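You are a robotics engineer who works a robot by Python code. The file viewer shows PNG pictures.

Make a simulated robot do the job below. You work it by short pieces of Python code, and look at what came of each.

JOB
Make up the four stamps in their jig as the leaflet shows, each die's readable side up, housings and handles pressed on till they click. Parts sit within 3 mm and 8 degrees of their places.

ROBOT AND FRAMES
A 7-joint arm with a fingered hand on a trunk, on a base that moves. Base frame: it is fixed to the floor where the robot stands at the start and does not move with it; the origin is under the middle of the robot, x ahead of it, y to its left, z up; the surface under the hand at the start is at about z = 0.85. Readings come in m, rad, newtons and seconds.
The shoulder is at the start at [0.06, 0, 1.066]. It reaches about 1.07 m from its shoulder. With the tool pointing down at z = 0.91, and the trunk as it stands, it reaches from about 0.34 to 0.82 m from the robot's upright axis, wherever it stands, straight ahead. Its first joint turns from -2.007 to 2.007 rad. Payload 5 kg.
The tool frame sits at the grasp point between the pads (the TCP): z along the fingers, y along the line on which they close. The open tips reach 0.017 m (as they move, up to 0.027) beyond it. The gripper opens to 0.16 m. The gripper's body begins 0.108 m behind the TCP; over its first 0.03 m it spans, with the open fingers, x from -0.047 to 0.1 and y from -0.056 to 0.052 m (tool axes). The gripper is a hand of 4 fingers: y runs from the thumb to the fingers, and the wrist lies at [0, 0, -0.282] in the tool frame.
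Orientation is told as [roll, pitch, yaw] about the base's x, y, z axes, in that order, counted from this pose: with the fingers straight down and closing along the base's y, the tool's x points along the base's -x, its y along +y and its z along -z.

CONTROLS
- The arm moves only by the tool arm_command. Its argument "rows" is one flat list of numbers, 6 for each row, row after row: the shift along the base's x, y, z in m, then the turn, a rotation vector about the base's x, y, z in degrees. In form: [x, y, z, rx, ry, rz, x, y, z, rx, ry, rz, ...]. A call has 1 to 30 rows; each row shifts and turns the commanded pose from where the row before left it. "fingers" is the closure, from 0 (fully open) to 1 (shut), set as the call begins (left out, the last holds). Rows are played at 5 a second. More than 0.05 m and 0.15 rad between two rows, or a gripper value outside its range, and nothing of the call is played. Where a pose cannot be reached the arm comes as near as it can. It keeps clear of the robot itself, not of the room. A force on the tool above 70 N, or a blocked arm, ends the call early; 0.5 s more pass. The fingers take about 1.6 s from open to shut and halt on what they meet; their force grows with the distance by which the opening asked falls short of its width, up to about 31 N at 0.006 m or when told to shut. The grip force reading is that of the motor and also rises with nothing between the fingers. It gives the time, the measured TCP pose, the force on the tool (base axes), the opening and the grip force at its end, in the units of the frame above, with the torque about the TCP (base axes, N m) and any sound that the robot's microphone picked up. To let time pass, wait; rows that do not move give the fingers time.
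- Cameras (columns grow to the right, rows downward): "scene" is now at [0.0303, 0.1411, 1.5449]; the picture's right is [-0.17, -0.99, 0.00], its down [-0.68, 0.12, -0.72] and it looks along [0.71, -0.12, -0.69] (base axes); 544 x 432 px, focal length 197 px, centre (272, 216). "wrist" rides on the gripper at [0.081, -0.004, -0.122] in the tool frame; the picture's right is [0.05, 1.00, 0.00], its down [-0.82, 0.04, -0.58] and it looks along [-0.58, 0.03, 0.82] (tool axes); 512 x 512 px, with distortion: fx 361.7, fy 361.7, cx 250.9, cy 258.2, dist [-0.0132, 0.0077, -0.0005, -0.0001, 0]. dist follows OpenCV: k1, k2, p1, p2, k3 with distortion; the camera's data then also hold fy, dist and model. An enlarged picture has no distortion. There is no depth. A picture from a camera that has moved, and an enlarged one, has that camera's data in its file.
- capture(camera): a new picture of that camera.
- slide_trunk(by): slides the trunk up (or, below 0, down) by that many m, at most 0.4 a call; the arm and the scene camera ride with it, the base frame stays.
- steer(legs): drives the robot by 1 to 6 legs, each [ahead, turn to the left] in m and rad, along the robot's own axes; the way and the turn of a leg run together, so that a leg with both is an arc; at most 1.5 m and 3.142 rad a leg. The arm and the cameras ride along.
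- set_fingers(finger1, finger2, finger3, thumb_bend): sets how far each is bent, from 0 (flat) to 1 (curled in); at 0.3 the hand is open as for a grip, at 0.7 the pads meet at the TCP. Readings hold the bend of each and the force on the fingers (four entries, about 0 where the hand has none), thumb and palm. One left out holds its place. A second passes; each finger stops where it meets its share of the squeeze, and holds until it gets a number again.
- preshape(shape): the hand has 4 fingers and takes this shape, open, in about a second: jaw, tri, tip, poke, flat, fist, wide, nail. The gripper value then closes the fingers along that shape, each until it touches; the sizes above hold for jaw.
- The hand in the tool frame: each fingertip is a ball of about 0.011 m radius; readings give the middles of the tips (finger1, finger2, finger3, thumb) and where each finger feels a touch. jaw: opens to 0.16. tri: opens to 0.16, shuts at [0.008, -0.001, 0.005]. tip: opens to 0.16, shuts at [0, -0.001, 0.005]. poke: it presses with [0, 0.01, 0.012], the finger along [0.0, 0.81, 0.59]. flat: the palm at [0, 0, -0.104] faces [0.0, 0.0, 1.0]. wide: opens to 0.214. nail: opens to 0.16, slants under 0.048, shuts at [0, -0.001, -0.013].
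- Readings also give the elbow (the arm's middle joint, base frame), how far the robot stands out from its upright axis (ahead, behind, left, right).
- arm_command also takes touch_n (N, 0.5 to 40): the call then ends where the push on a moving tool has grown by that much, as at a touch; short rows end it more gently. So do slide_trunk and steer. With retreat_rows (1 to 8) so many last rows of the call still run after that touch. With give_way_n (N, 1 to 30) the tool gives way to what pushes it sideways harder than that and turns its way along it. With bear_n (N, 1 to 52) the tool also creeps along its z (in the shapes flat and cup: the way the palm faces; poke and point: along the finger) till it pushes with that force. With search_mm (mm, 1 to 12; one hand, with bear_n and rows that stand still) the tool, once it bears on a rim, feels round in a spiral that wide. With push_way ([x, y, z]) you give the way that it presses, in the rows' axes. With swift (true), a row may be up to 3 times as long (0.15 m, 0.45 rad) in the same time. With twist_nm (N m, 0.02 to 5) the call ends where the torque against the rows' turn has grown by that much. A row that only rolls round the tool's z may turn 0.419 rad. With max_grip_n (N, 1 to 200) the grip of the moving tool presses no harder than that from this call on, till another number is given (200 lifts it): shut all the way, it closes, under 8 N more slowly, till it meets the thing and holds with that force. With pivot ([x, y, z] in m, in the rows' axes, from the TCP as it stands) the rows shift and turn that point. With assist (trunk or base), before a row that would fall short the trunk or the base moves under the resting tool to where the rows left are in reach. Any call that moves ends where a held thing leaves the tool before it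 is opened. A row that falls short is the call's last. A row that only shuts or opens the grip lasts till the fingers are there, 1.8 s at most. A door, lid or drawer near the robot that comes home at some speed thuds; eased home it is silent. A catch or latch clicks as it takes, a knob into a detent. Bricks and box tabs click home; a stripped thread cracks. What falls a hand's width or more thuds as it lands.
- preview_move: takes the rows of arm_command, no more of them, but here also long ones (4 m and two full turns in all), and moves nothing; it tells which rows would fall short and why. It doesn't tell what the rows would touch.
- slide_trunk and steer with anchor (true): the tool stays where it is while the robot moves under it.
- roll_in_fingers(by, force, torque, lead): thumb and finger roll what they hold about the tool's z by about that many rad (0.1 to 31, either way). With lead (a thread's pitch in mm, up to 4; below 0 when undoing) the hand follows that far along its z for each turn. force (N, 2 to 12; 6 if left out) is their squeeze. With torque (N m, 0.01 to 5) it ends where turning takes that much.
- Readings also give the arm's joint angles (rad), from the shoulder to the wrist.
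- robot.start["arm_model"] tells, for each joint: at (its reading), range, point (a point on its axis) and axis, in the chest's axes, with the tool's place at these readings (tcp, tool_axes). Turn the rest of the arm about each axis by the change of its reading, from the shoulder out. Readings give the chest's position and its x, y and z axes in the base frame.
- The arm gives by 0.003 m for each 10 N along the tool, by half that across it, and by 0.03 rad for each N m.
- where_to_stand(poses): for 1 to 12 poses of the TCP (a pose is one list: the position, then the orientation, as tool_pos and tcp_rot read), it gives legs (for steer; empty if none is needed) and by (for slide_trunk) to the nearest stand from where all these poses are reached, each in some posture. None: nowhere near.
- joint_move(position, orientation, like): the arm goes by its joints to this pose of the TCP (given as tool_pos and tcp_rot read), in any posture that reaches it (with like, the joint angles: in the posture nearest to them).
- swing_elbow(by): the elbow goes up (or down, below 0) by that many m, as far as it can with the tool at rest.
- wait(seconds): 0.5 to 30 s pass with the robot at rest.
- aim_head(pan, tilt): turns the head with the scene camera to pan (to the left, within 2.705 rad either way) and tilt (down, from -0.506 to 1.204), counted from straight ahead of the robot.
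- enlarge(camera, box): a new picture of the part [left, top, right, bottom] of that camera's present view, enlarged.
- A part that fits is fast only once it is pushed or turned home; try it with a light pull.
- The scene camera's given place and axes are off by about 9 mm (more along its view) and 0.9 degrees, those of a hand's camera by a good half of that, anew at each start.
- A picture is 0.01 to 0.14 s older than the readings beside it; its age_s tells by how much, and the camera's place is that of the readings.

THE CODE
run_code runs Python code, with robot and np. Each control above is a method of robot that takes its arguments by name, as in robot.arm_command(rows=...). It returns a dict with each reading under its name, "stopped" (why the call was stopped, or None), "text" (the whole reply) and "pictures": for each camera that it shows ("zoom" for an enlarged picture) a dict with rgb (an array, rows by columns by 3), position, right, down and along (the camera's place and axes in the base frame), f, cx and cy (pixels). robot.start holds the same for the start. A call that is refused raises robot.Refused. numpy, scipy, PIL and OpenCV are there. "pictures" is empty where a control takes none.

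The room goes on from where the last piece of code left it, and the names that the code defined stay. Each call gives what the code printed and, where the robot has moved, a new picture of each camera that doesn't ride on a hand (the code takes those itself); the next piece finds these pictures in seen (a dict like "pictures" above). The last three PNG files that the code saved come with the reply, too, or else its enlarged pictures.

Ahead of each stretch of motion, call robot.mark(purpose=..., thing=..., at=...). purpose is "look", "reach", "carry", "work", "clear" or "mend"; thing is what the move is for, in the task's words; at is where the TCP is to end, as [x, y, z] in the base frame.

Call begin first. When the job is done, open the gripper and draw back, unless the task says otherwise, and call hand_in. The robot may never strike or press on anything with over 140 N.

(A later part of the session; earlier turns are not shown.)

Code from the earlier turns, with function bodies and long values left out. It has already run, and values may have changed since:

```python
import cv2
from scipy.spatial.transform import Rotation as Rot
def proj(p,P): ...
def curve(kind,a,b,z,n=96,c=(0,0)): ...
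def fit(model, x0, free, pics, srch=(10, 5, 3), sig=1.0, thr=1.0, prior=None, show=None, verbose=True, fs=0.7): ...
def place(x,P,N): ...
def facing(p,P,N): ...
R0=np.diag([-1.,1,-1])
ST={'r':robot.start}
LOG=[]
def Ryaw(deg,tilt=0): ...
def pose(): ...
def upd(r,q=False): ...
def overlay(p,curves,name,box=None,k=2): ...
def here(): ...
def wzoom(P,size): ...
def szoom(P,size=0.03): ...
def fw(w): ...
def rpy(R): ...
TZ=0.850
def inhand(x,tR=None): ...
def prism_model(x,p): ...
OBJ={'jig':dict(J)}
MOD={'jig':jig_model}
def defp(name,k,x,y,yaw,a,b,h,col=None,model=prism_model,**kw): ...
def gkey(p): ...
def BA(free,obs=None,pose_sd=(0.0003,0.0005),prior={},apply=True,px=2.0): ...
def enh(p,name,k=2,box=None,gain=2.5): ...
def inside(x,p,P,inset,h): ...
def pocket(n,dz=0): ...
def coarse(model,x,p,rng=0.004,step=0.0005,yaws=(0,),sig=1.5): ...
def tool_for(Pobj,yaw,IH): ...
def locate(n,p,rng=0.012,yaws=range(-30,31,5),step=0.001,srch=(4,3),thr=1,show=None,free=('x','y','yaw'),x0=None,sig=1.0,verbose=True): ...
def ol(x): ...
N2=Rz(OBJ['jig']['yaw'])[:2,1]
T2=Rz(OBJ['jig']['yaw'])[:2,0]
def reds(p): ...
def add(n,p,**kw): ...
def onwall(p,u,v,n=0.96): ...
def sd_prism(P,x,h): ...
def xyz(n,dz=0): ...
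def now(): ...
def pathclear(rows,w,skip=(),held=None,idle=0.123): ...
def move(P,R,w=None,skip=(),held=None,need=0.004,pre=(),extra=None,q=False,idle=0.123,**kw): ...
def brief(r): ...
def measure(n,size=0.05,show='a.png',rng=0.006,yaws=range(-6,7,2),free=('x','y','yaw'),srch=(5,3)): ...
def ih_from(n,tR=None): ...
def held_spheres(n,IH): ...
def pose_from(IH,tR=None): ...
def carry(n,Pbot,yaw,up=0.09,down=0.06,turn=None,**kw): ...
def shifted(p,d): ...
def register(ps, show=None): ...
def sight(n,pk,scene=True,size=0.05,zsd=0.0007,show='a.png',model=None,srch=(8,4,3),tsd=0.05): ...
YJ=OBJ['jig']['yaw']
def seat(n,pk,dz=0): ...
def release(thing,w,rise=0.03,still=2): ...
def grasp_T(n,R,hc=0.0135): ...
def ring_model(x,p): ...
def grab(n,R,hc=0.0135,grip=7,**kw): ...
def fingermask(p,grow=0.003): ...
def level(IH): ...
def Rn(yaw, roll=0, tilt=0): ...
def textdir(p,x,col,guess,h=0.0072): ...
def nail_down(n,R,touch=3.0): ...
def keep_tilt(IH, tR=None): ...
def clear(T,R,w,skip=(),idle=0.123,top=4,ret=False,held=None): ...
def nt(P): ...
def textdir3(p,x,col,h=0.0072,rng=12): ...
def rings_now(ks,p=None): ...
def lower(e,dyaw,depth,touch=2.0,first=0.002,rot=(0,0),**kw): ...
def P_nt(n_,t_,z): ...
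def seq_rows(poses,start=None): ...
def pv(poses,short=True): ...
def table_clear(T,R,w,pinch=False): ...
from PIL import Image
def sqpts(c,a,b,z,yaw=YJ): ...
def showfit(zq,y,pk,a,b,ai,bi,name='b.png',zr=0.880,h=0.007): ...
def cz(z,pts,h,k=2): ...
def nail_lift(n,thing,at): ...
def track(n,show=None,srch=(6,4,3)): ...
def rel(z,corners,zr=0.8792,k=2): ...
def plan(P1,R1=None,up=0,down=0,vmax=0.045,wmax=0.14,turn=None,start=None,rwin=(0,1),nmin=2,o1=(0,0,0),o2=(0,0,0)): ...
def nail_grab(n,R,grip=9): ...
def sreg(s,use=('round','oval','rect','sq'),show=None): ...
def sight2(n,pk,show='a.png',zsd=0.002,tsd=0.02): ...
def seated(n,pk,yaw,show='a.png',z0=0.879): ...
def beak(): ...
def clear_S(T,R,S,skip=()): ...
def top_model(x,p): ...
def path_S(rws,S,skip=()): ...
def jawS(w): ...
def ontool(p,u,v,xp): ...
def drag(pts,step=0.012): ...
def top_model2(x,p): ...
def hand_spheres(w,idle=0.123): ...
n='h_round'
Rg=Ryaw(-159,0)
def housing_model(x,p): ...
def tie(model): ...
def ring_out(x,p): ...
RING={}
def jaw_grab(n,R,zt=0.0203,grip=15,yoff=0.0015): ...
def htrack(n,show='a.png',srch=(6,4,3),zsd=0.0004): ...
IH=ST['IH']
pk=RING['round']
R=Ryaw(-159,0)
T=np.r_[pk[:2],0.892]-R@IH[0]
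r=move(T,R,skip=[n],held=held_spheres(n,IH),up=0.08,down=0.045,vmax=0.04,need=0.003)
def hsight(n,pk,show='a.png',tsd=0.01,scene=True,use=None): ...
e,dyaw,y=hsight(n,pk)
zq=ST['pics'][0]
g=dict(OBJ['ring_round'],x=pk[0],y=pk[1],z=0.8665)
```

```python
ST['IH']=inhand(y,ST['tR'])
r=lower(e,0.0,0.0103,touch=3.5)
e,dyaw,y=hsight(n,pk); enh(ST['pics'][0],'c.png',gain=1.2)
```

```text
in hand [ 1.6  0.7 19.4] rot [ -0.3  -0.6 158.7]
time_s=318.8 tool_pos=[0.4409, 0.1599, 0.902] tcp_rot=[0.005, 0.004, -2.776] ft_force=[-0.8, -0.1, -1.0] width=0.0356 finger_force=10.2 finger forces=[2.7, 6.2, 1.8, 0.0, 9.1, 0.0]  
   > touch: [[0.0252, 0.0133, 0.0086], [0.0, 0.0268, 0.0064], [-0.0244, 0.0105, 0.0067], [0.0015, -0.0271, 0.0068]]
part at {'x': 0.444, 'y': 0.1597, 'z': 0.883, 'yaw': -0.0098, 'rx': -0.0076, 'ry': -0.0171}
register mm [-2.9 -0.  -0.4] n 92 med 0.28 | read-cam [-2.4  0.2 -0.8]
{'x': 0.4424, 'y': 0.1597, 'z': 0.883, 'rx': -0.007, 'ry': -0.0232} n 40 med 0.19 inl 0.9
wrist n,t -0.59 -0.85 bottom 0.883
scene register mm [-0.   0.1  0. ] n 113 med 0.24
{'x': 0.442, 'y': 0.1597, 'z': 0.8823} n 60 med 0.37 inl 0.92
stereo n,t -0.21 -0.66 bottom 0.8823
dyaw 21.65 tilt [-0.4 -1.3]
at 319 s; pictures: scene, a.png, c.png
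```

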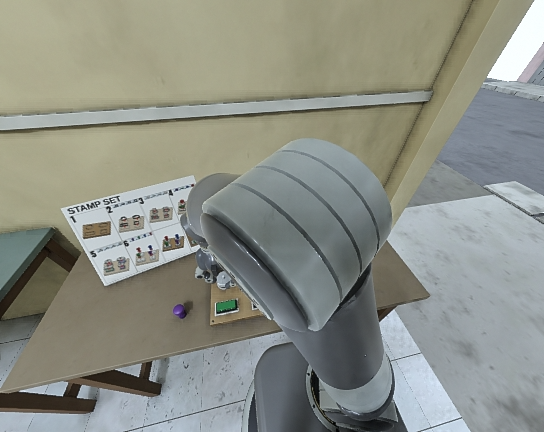

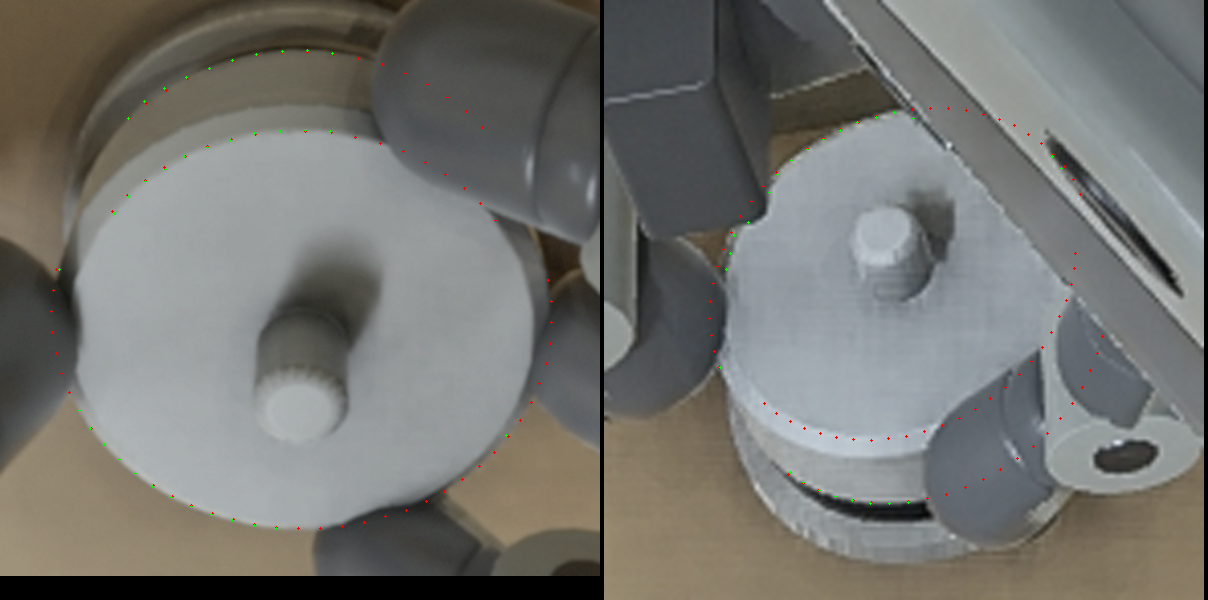

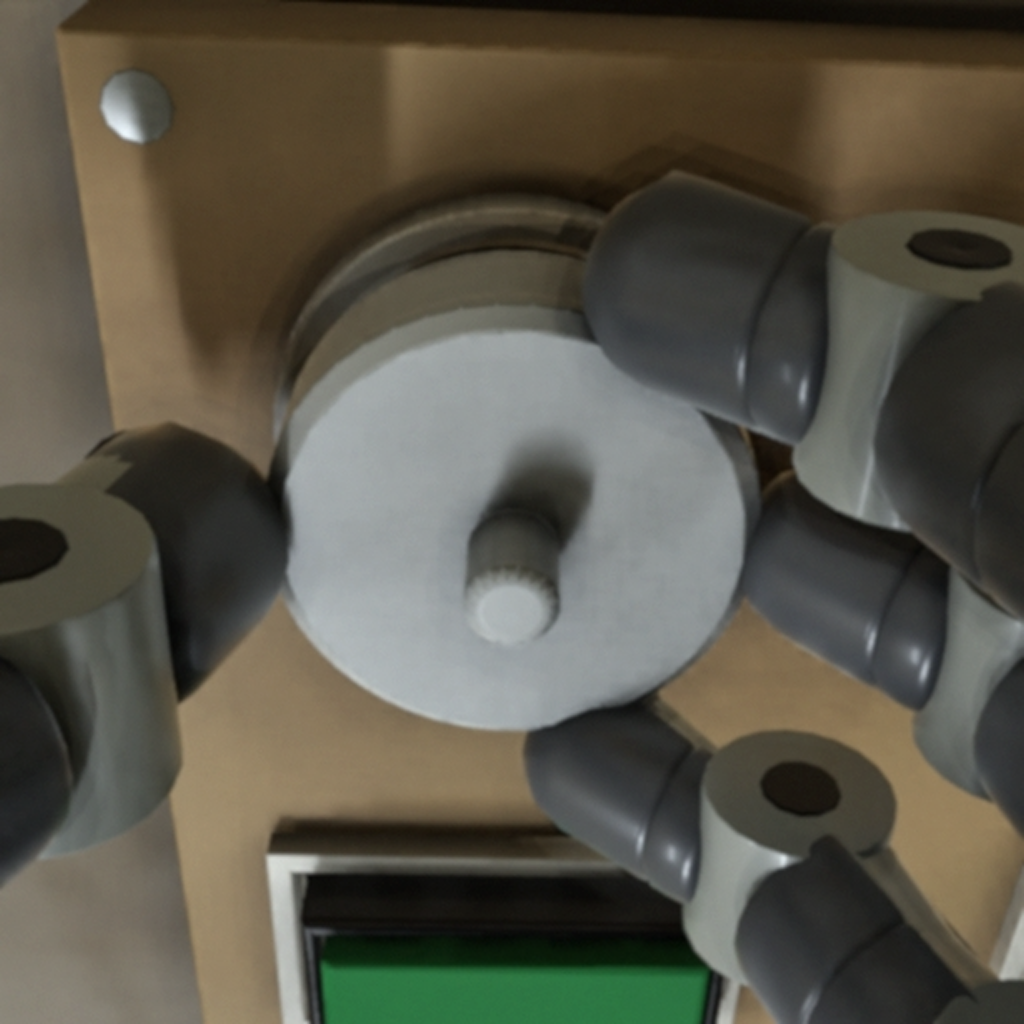

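```python
robot.mark(purpose='work',thing='round grey housing, pressing it on',at=[float(pk[0]),float(pk[1]),0.893])
rows=[e[0],e[1],-0.0008,0,0,0]+[0,0,-0.0015,0,0,0]*7
r=upd(robot.arm_command(rows=[float(a) for a in rows],touch_n=4)); print(r['text'][:600]); x=pose_from(ST['IH']); print('bottom',round(x['z'],4))
```

```text
time_s=320.8 tool_pos=[0.4409, 0.1606, 0.8963] tcp_rot=[0.005, 0.004, -2.776] ft_force=[0.2, 0.3, -1.4] width=0.0356 finger_force=14.8 finger forces=[3.8, 7.8, 3.4, 0.1, 12.4, 0.0] STOP: stopped in row 7: the force on the tool changed by as much as was aske
   > touch: [[0.0242, 0.0137, 0.0103], [0.0, 0.0282, 0.005], [-0.0233, 0.0105, 0.0114], [0.0011, -0.0271, 0.0056]]
   > heard: snap
time_s: 320.8
tool_pos: [0.4409, 0.1606, 0.8963]
tcp_rot: [0.005, 0.004, -2.776]
ft_force: [0.2, 0.3, -1.4]
ft_torque: [0.01, -0.02, 0.0]
width: 0.0356
finger_force: 14.8
shape: jaw
bend: [0.67, 0.57, 0.69, 0.58]
finger forces: [3.8, 7.8, 3.4, 0.1, 12.4, 0.0]
fingertips: [[0.0299, 0.016, 0.0054], [-0.0008, 0.0362, 0.0056], [-0.0301, 0.0136, 0.0064], [0.0, -0.0362, 0.0041]]
touch: [[0.0242, 0.0137, 0.0103], [0.0, 0.0282, 0.005], [-0.0233, 0.0105, 0.0114], [0.0011, -0.0271, 0.0056]]
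joint angles: [-1.248, 0.295, -0.654, 2.126, -0.003, 0.925, 1.749]
elbow: [0.2265, -0.0645, 1.4267]
joints allow a
bottom 0.8773
at 321 s; pictures: scene
```

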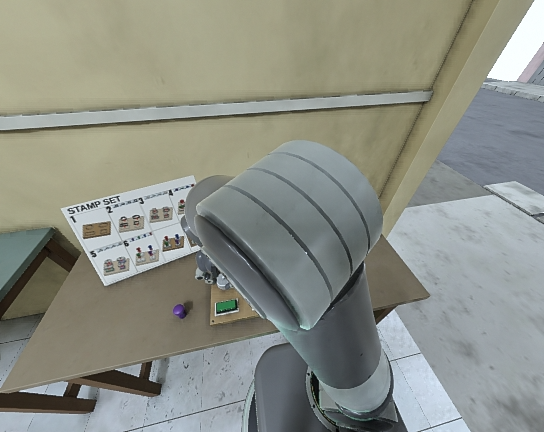

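```python
t0=now()[0]
r=upd(robot.arm_command(rows=[0]*24,bear_n=12)); print('dz mm',round((now()[0]-t0)[2]*1000,1),r['fingertips'])
s=szoom(pk+[0,0,0.012],0.02); enh(s,'a.png',gain=1.3)
robot.mark(purpose='work',thing='round grey housing, light pull to check the snap',at=[float(pk[0]),float(pk[1]),0.904])
r=upd(robot.arm_command(rows=[0,0,0.003,0,0,0]*4,touch_n=25)); print('dz mm',round((now()[0]-t0)[2]*1000,1))
s=szoom(pk+[0,0,0.012],0.02); enh(s,'b.png',gain=1.3); z=wzoom(pk+[0,0,0.015],0.05); enh(z,'c.png',gain=1.6)
```

```text
time_s=321.9 tool_pos=[0.4411, 0.1603, 0.8937] tcp_rot=[0.006, 0.009, -2.779] ft_force=[-0.8, -1.2, 10.4] width=0.0363 finger_force=14.6 finger forces=[5.1, 9.4, 4.2, 0.0, 15.2, 0.1]  
   > mean force: [-0.49, -1.35, 8.49]
   > touch: [[0.0251, 0.0145, 0.011], [-0.0005, 0.0282, 0.0066], [-0.0236, 0.01, 0.0095], [0.0006, -0.0267, 0.004]]
dz mm -3.4 [[0.0294, 0.017, 0.0059], [-0.0008, 0.0362, 0.0056], [-0.0301, 0.0136, 0.0064], [-0.0001, -0.0365, 0.0023]]
time_s=323.2 tool_pos=[0.4407, 0.1614, 0.9008] tcp_rot=[0.005, 0.005, -2.779] ft_force=[0.4, -1.0, -0.7] width=0.0358 finger_force=9.8 finger forces=[3.5, 6.4, 2.7, 0.0, 9.6, 0.0]  
   > touch: [[0.0252, 0.0139, 0.0086], [0.0005, 0.0281, 0.0054], [-0.0233, 0.01, 0.0094], [0.0007, -0.0254, 0.0052]]
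dz mm 4.1
at 323 s; pictures: scene, a.png, b.png, c.png
```

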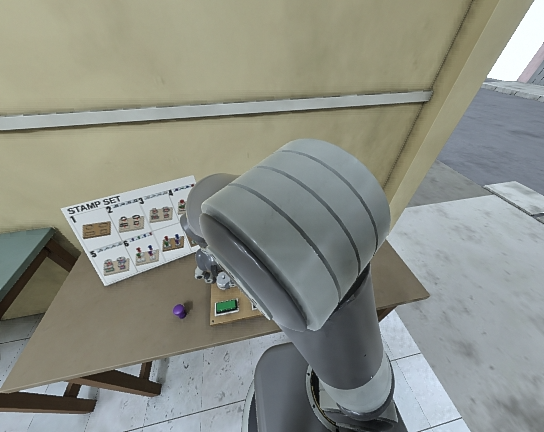

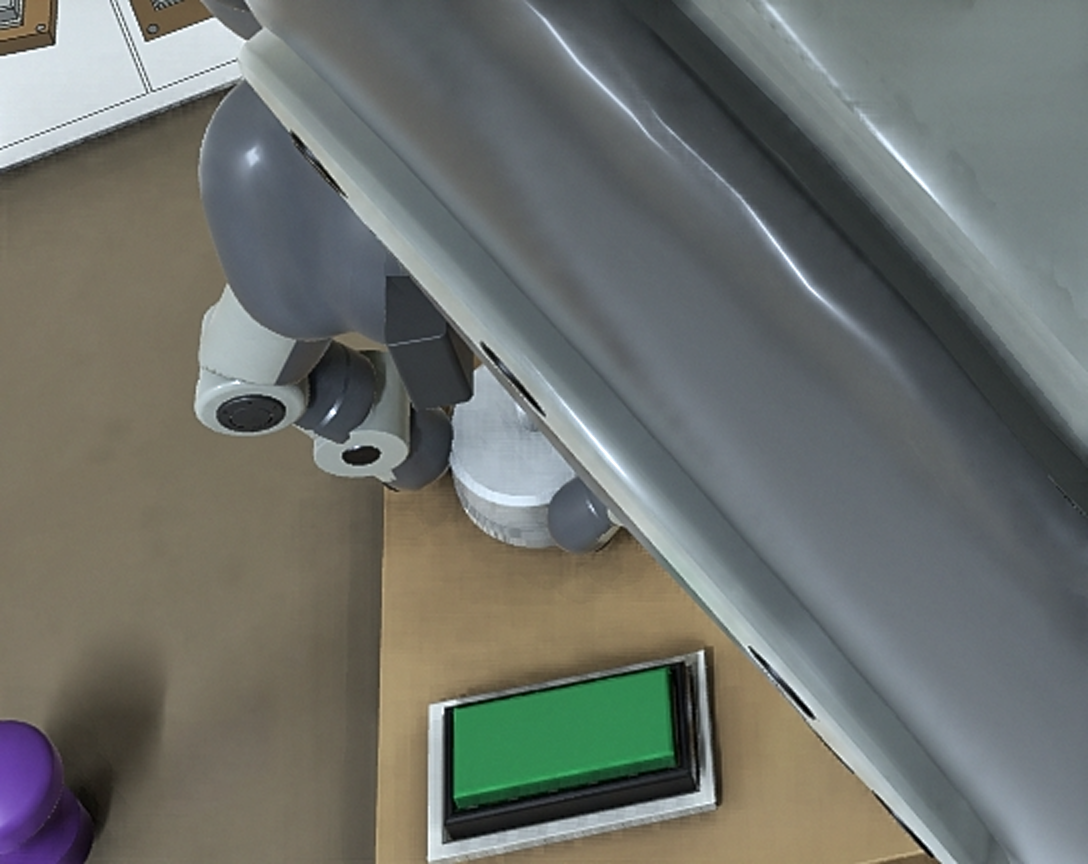

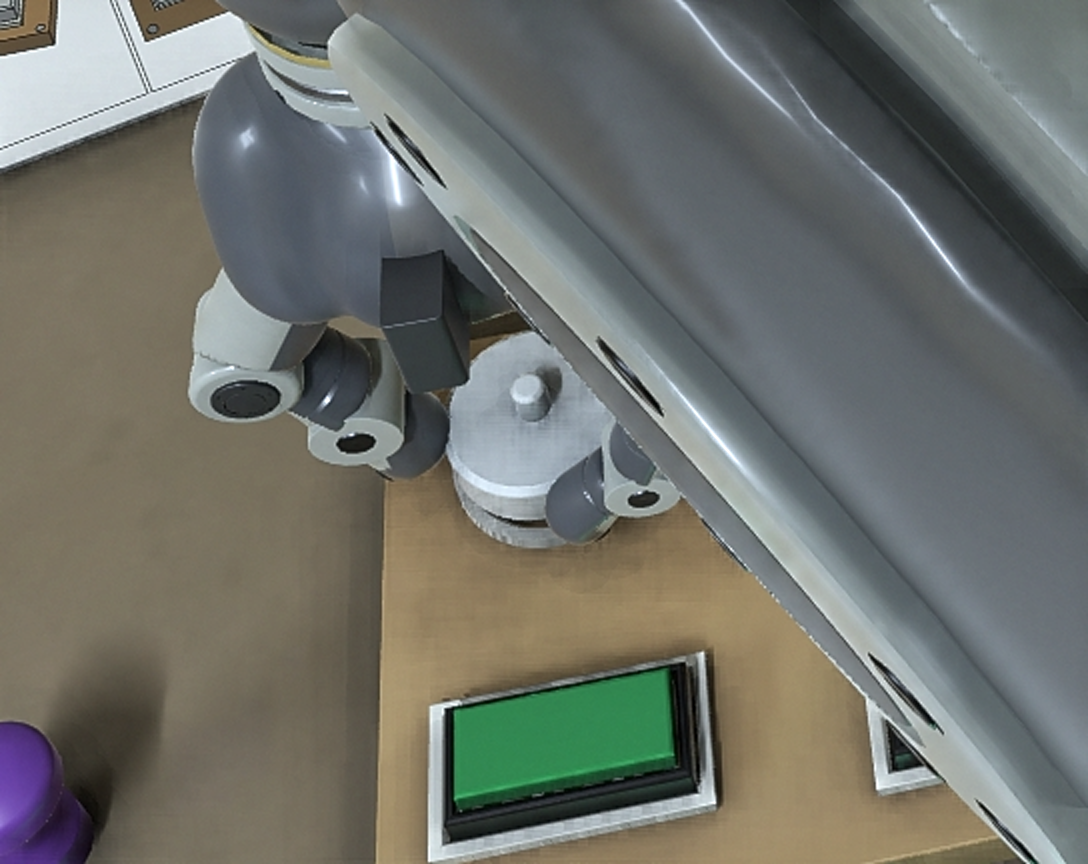

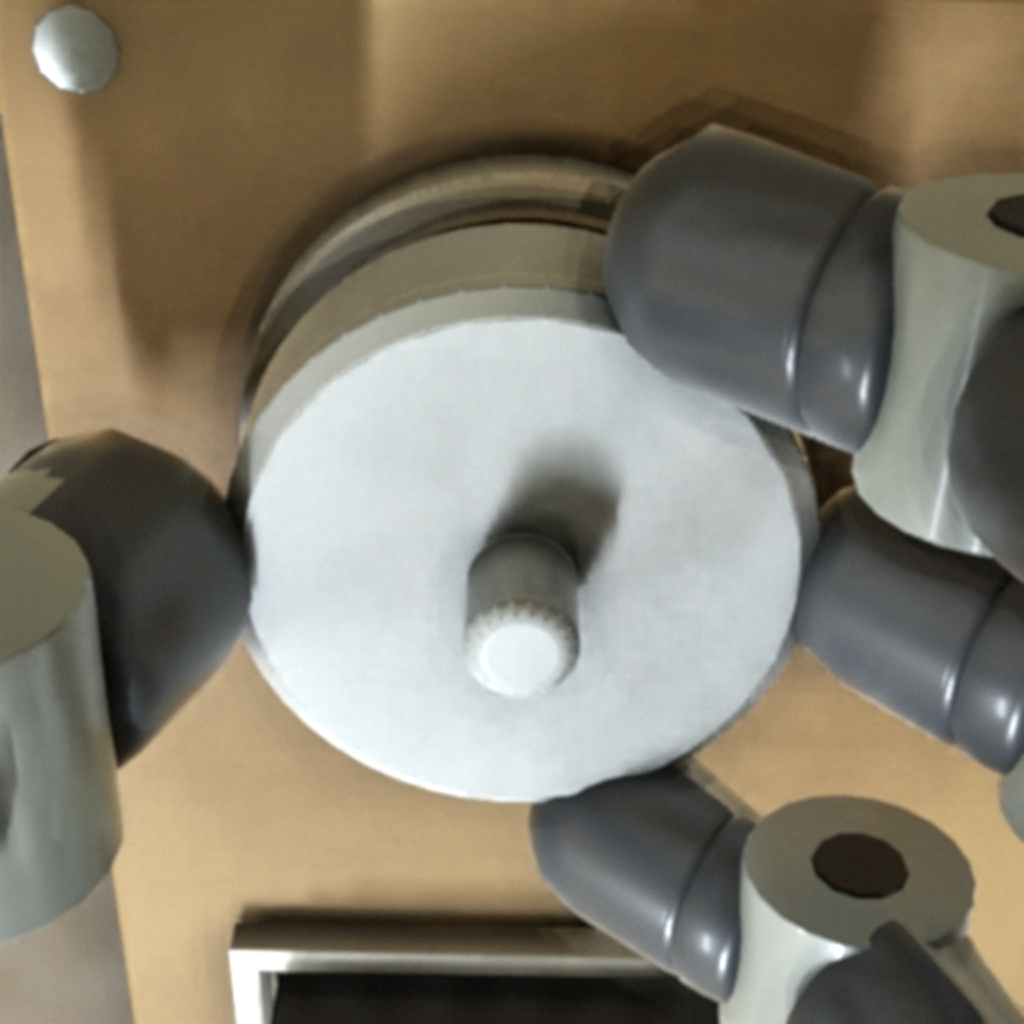

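```python
s0=ST['pics'][1]
def crop(p,P,half=45,k=7,gain=1.6):
    u=proj(p,P).round().astype(int); a=np.clip(p['rgb'][max(u[1]-half,0):u[1]+half,max(u[0]-half,0):u[0]+half]*gain,0,255).astype(np.uint8)
    return cv2.resize(a,None,fx=k,fy=k,interpolation=cv2.INTER_CUBIC)
Q=pk+np.r_[-N2*0.022,0.006]
Image.fromarray(np.hstack([crop(s0,Q,35,8),crop(s,Q,35,8)])).save('a.png')
e2,_,y2=hsight(n,pk,show='b.png',scene=False)
```

```text
register mm [-2.4  0.4 -0. ] n 89 med 0.28 | read-cam [-1.2  1.2 -0. ]
{'x': 0.4411, 'y': 0.1603, 'z': 0.8815, 'rx': -0.0065, 'ry': -0.0089} n 39 med 0.32 inl 0.92
wrist n,t 0.39 0.26 bottom 0.8815
dyaw 21.66 tilt [-0.4 -0.5]
at 323 s; pictures: a.png, b.png
```

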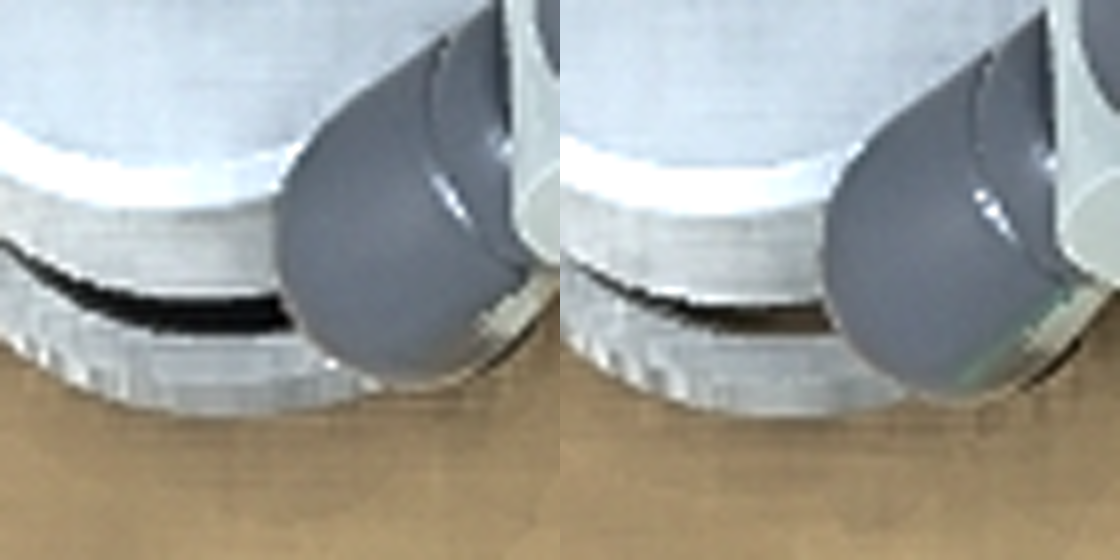

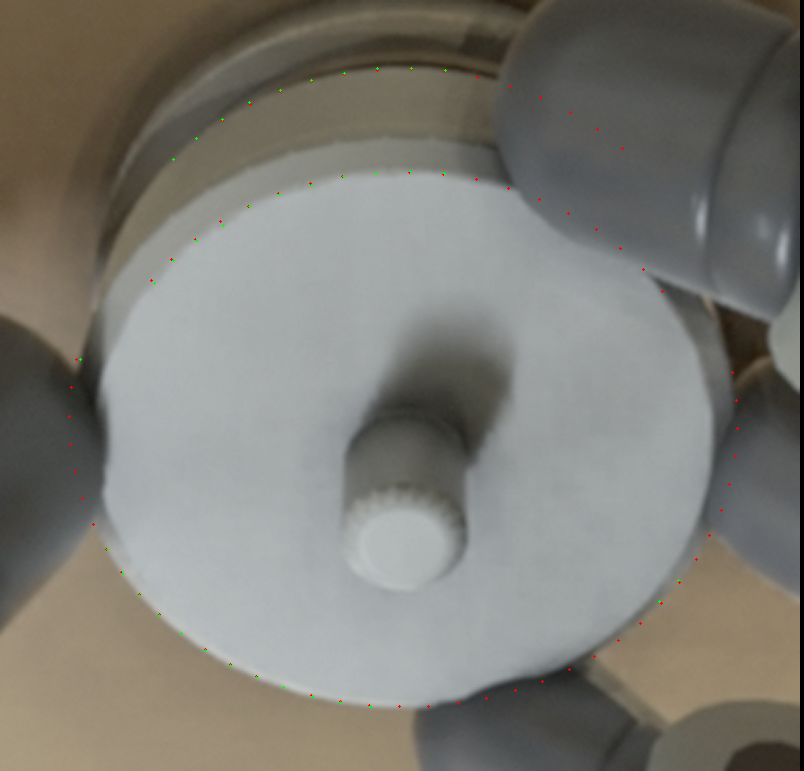

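```python
robot.mark(purpose='work',thing='round stamp, setting it back in its rim',at=[float(pk[0]),float(pk[1]),0.8945])
rows=[e2[0],e2[1],-0.001,0,0,0]+[0,0,-0.002,0,0,0]*4
r=upd(robot.arm_command(rows=[float(a) for a in rows],touch_n=4)); x=pose_from(ST['IH']); print('bottom',round(x['z'],4))
e2,_,y2=hsight(n,pk,show='a.png',scene=False)
```

```text
time_s=324.9 tool_pos=[0.4401, 0.16, 0.8939] tcp_rot=[0.007, 0.005, -2.779] ft_force=[0.2, -0.4, 0.8] width=0.0358 finger_force=13.2 finger forces=[4.3, 7.6, 3.2, 0.1, 11.9, 0.0] STOP: stopped in row 5: the force on the tool changed by as much as was aske
   > touch: [[0.0252, 0.0133, 0.0101], [-0.0003, 0.0274, 0.0052], [-0.0239, 0.01, 0.0085], [0.0006, -0.026, 0.0053]]
bottom 0.8753
register mm [-0.9  1.6 -0.8] n 66 med 0.34 | read-cam [-1.2  0.9 -1.7]
{'x': 0.442, 'y': 0.1604, 'z': 0.8754, 'rx': -0.0083, 'ry': -0.0145} n 38 med 0.55 inl 0.95
wrist n,t -0.47 0.04 bottom 0.8754
dyaw 21.55 tilt [-0.5 -0.8]
at 325 s; pictures: scene, a.png
```

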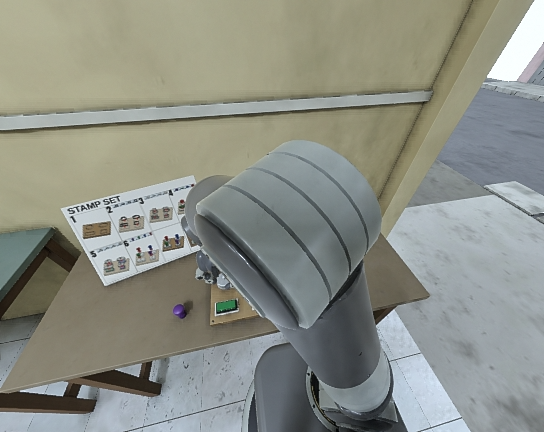

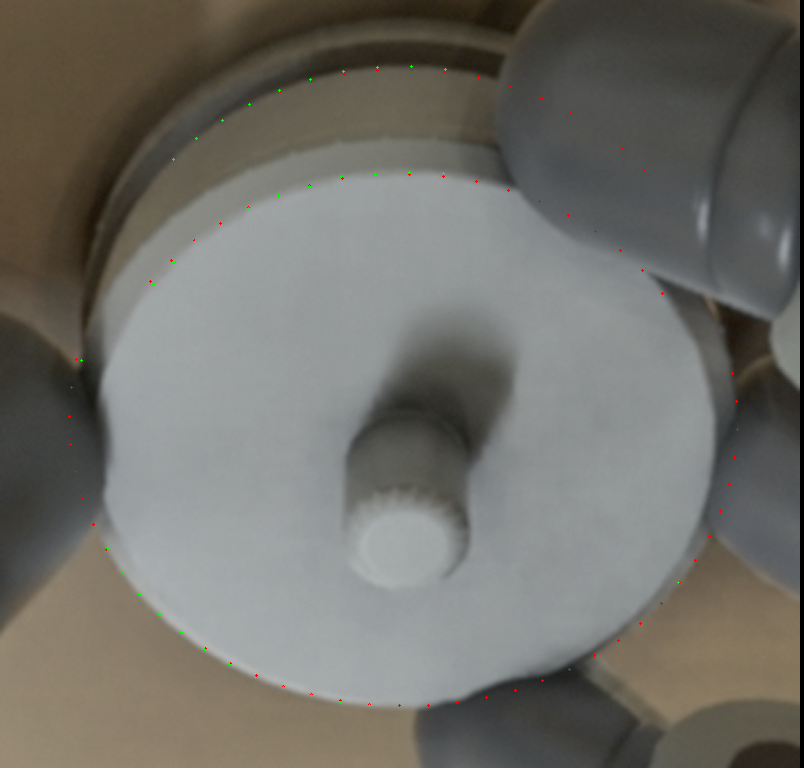

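```python
def hseat(n,y):
    OBJ[n].update(x=y['x'],y=y['y'],z=0.8755,yaw=y['yaw']); [OBJ[n].pop(k,None) for k in ('rx','ry','sg','sb')]
hseat(n,y2)
def letgo(thing,w,still=2):
    t,R=now(); robot.mark(purpose='clear',thing=thing,at=(t+[0,0,0.03]).tolist())
    return upd(robot.arm_command(rows=[0]*6*still,fingers=fw(w)))
r=letgo('round grey housing',0.066); print(r['fingertips'])
def hmeasure(n,show='a.png',dims=False):
    z=fingermask(wzoom(xyz(n,0.008),OBJ[n]['a']+0.022)); x0=OBJ[n]
    x1=coarse(MOD[n],x0,z,0.006,0.0005,range(-6,7,2))
    y=fit(MOD[n],x1,['x','y','yaw']+(['a','b'] if dims else []),[z],srch=(6,4,3),thr=0.7,show=show); t,_=here(); t2,_=pose(); y['x']+=(t2[0]-t[0])/2; y['y']+=(t2[1]-t[1])/2
    print('shift',((np.array([y['x'],y['y']])-xyz(n)[:2])*1000).round(1),round(np.degrees(y['yaw']-x0['yaw']),1)); OBJ[n]=y; ST['z']=z; return y
prevn=n; n='h_rect'; yd=np.degrees(OBJ[n]['yaw']); Rg=Ryaw(yd-180,0)
robot.mark(purpose='reach',thing='rectangular grey housing',at=xyz(n,0.02).tolist())
r=move(xyz(n,0.036),Rg,skip=[n,prevn,'pad_round','ring_round','die_round'],pre=[0,0,0.006,0,0,0, 0,0,0.012,0,0,0],up=0.07,down=0.09,rwin=(0.1,0.9),need=0.004)
y=hmeasure(n,dims=True); enh(ST['z'],'b.png',gain=1.3)
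s=szoom(RING['round']+[0,0,0.012],0.03); enh(s,'c.png',gain=1.2)
```

```text
time_s=326.4 tool_pos=[0.4402, 0.1602, 0.8936] tcp_rot=[0.007, 0.005, -2.779] ft_force=[0.2, -0.5, 0.2] width=0.0664 finger_force=0.0 finger forces=[0.0, 0.0, 0.0, 0.1, 0.0, 0.0]  
   > mean force: [-0.17, -0.09, 0.32]
[[0.03, 0.0427, 0.0065], [0.0004, 0.0437, 0.0063], [-0.03, 0.0441, 0.0067], [0.0003, -0.0465, 0.0042]]
17 rows, path clear: jig 12, pad_oval 19, ring_oval 20
time_s=330.2 tool_pos=[0.8482, -0.189, 0.8856] tcp_rot=[-0.003, 0.0, -2.652] ft_force=[0.8, -0.4, 0.8] width=0.0662 finger_force=0.0 finger forces=[0.0, 0.0, 0.0, 0.0, 0.0, 0.0]  
{'x': 0.8475, 'y': -0.1919, 'yaw': 0.5005, 'a': 0.0362, 'b': 0.0192} n 77 med 0.14 inl 0.97
shift [ 0.1 -0.3] 0.1
at 330 s; pictures: scene, a.png, b.png, c.png
```

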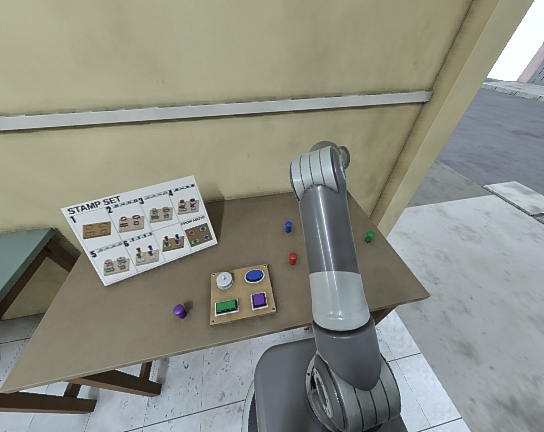

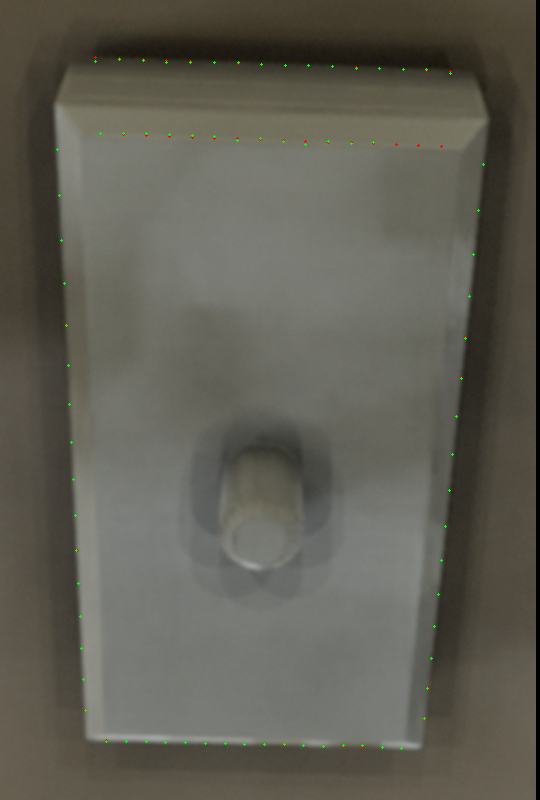

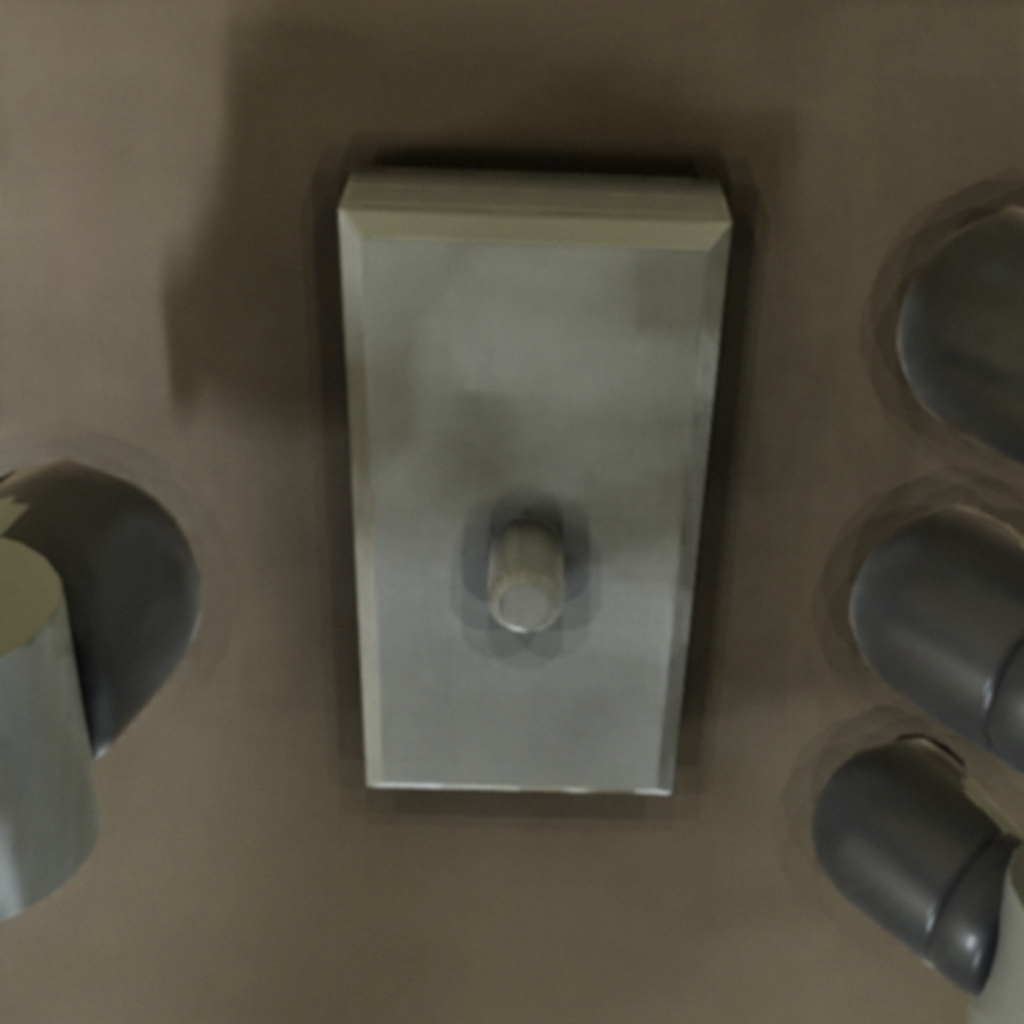

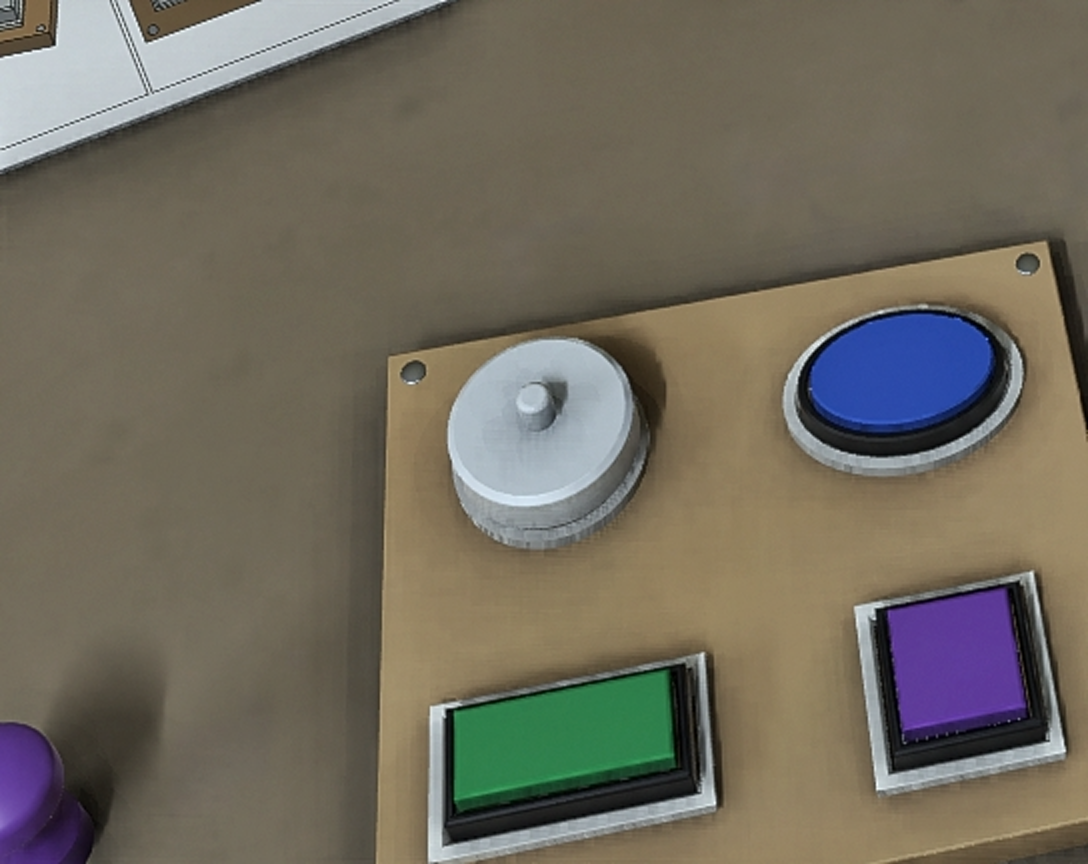

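```python
def jaw_grab(n,R,w,zt=0.0203,grip=15,yoff=0.0015):
    t,Ra=now(); T=np.r_[xyz(n)[:2],TZ+zt]+R@[0,yoff,0]; e=T-t; rv=np.degrees(Rot.from_matrix(R@Ra.T).as_rotvec())
    rows=[e[0]*0.6,e[1]*0.6,e[2]*0.2,*(rv*0.6), e[0]*0.4,e[1]*0.4,e[2]*0.35,*(rv*0.4), 0,0,e[2]*0.3,0,0,0, 0,0,e[2]*0.15,0,0,0]
    kw={} if w is None else dict(fingers=fw(w))
    r=upd(robot.arm_command(rows=[float(a) for a in rows],**kw)); print('err mm',((now()[0]-T)*1000).round(1))
    r=upd(robot.arm_command(rows=[0]*24,fingers=1.0,max_grip_n=grip))
    if r['finger_force']<6: r=upd(robot.arm_command(rows=[0]*12))
    print(r['fingertips']); ST['IH']=ih_from(n); return r
def hlift(n,thing,pk):
    robot.mark(purpose='carry',thing=thing,at=[float(pk[0]),float(pk[1]),0.897])
    r=upd(robot.arm_command(rows=[0,0,0.002,0,0,0, 0,0,0.005,0,0,0, 0,0,0.007,0,0,0])); print(r['fingertips']); return htrack(n)
OBJ[n].update(a=0.0363,b=0.0193)
Rg=Ryaw(np.degrees(OBJ[n]['yaw'])-180,0)
r=jaw_grab(n,Rg,0.052)
if r['finger_force']>5: y=hlift(n,'rectangular grey housing',RING['rect'])
enh(ST['snap'],'b.png',gain=1.3)
```

```text
time_s=331.2 tool_pos=[0.8465, -0.1907, 0.8702] tcp_rot=[0.005, -0.002, -2.64] ft_force=[0.6, -0.6, -0.3] width=0.0522 finger_force=0.1 finger forces=[0.0, 0.0, 0.1, 0.0, 0.0, 0.0]  
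err mm [-0.4 -0.   0.8]
time_s=332.9 tool_pos=[0.8463, -0.1902, 0.8704] tcp_rot=[0.005, -0.002, -2.64] ft_force=[-0.4, 0.2, 0.7] width=0.0342 finger_force=15.2 finger forces=[3.5, 4.4, 4.8, 0.1, 12.8, 0.1]  
   > mean force: [-0.02, -0.12, 0.15]
   > touch: [[0.0304, 0.0173, 0.0074], [-0.0003, 0.0171, 0.0076], [-0.0295, 0.0164, 0.0077], [0.0006, -0.0216, 0.0067]]
[[0.0301, 0.026, 0.0065], [-0.0004, 0.0251, 0.006], [-0.0298, 0.0246, 0.0064], [0.0002, -0.0298, 0.0038]]
time_s=334.0 tool_pos=[0.8472, -0.1905, 0.8849] tcp_rot=[0.005, -0.002, -2.642] ft_force=[-0.1, 1.1, -0.8] width=0.0343 finger_force=15.0 finger forces=[3.6, 4.4, 4.6, 0.0, 11.3, 0.1]  
   > touch: [[0.0294, 0.0176, 0.0063], [-0.0003, 0.0173, 0.0073], [-0.0297, 0.0158, 0.0063], [-0.0003, -0.0215, 0.008]]
[[0.0301, 0.026, 0.0065], [-0.0004, 0.0251, 0.006], [-0.0298, 0.0246, 0.0064], [-0.0009, -0.0302, 0.0038]]
{'x': 0.8448, 'y': -0.1885, 'z': 0.8637, 'rx': -0.021, 'ry': 0.0006, 'yaw': 0.4815} n 54 med 0.13 inl 1.0
in hand [-0.4 -4.1 21.8] rot [ -0.7   0.5 179. ]
at 334 s; pictures: scene, a.png, b.png
```

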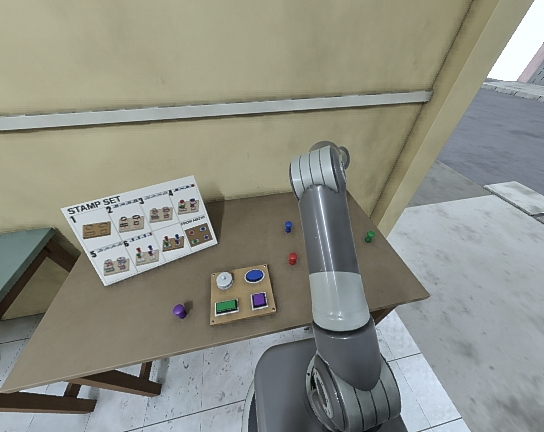

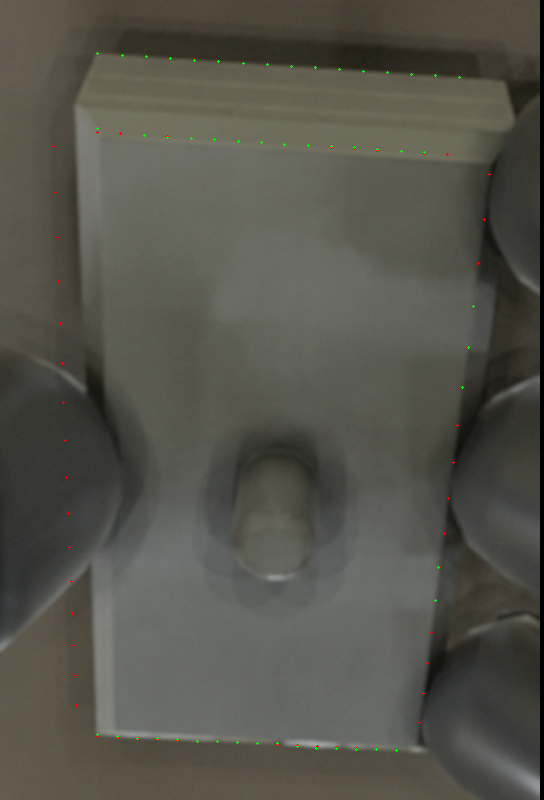

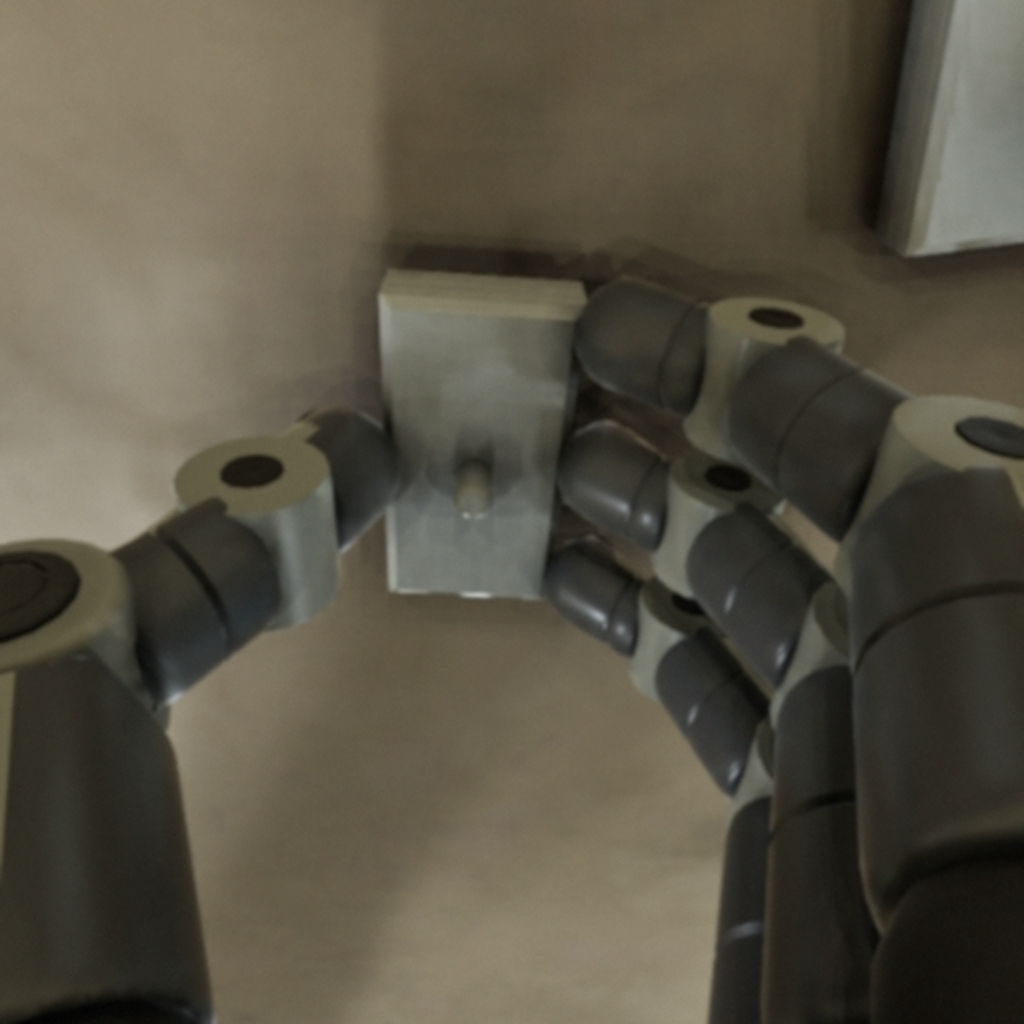

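```python
def housing_model(x,p):
    k,a,b,h,c=x['k'],x['a'],x['b'],x['h'],x['c']; m=96
    Pt,N=place(x,*curve(k,a,b,h,m)); Pb,_=place(x,*curve(k,a,b,0,m)); f=facing(p,Pt,N)
    Pf,Nf=place(x,*curve(k,a-c,b-c,h+c,m))
    return [(Pt,N,x.get('sg',-1),f<0.0),(Pb,N,x.get('sb',-1),(f>0.2)&x.get('bot',True)),(Pf,Nf,0,f>-0.25)]
for nm in ('h_rect','h_sq','h_oval','h_round'): MOD[nm]=housing_model
def htrack(n,show='a.png',srch=(5,3),zsd=0.0004):
    o,Ro=ST['IH']; o=o.copy(); tc=ST['r']['touch']
    if tc[1] and tc[3]: o[1]=(tc[1][1]+tc[3][1])/2
    x0=dict(OBJ[n],**pose_from((o,Ro),here()),sg=0,sb=0); z=fingermask(wzoom([x0['x'],x0['y'],x0['z']+0.008],OBJ[n]['a']+0.018),0.001)
    rnd=x0['k']=='e' and abs(x0['a']-x0['b'])<0.001
    x1=coarse(MOD[n],x0,z,0.002,0.0005,(0,) if rnd else (-2,-1,0,1,2))
    y=fit(MOD[n],x1,['x','y','z','rx','ry']+([] if rnd else ['yaw']),[z],srch=srch,thr=0.7,show=show,prior={'z':(x0['z'],zsd),'rx':(x0['rx'],0.015),'ry':(x0['ry'],0.015)}); ST['IH']=inhand(y); ST['z']=z; return y
ST['IH']=(np.array([0,-0.002,0.0205]),R0.T@Rot.from_euler('xyz',[0,0,179],degrees=True).as_matrix())
y=htrack(n,'b.png')
IH=ST['IH']; pk=RING['rect']
T,R=tool_for(np.r_[pk[:2],0.892],YJ+np.pi,IH); print(T,np.degrees(rpy(R)))
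assert abs(IH[0][1]+0.002)<0.0012 and np.abs(np.degrees(rpy(R))[:2]).max()<3
r=move(T,R,skip=[n],held=held_spheres(n,IH),up=0.085,down=0.06,vmax=0.042,need=0.003,rwin=(0.1,0.85))
print(r['fingertips'])
ST['use']=['rect']
e,dyaw,y=hsight(n,pk); zq=ST['pics'][0]
g=dict(OBJ['ring_rect'],x=pk[0],y=pk[1],z=0.8665,yaw=YJ)
overlay(zq,[place(g,*curve('r',0.0325,0.0155,0.0132,96))[0],place(dict(g,x=pocket('rect')[0],y=pocket('rect')[1]),*curve('r',0.0382,0.0212,0.0056,96))[0]],'c.png')
```

```text
{'x': 0.8424, 'y': -0.1929, 'z': 0.8632, 'rx': -0.0031, 'ry': 0.0408, 'yaw': 0.4458} n 95 med 0.67 inl 0.81
in hand [-4.6 -1.4 22.3] rot [  1.2   2.2 177. ]
[0.3562753  0.12812467 0.91448915] [  1.32067502   2.09054036 -65.82155526]
17 rows, path clear: pad_rect 6, ring_rect 11, die_rect 17
time_s=335.4 tool_pos=[0.7783, -0.1469, 0.9324] tcp_rot=[0.013, 0.012, -2.363] ft_force=[-0.4, 0.5, 0.0] width=0.0122 finger_force=0.0 finger forces=[0.0, 0.0, 0.0, 0.1, 0.0, 0.0] STOP: stopped in row 5: the held thing left the tool; the commanded pose is 
[[0.03, 0.0174, 0.0062], [-0.0003, 0.0162, 0.0071], [-0.0302, 0.0146, 0.0065], [0.0005, -0.0188, 0.0042]]
register mm [ 0.   0.  -0.2] n 0 med nan | read-cam [ 2.1 -0.6 -0.4]
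{'x': 0.5824, 'y': 0.0465, 'z': 0.9102, 'rx': -0.0105, 'ry': 0.0211, 'yaw': 2.2625} n 3 med 0.0 inl 1.0
wrist n,t -182.52 -153.43 bottom 0.9102
scene register mm [0. 0. 0.] n 0 med nan
{'x': 0.5824, 'y': 0.0465, 'z': 0.9102, 'yaw': 2.2625} n 0 med nan inl nan
Traceback (most recent call last):
  File "code180", line 23, in <module>
    e,dyaw,y=hsight(n,pk); zq=ST['pics'][0]
             ~~~~~~^^^^^^
  File "code172", line 21, in hsight
    y=fit(MOD[n],y,['x','y','z']+([] if rnd else ['yaw']),pics,srch=(4,3),thr=0.7,show=show); e=pk[:2]-[y['x'],y['y']]
  File "code10", line 66, in fit
    im=cv2.resize((255*(p['rgb'][lo[1]:hi[1],lo[0]:hi[0]]/255.)**0.7).astype(np.uint8),None,fx=k,fy=k,interpolation=cv2.INTER_CUBIC)
cv2.error: OpenCV(4.12.0) /io/opencv/modules/imgproc/src/resize.cpp:4208: error: (-215:Assertion failed) !ssize.empty() in function 'resize'
at 336 s; pictures: scene, b.png
```

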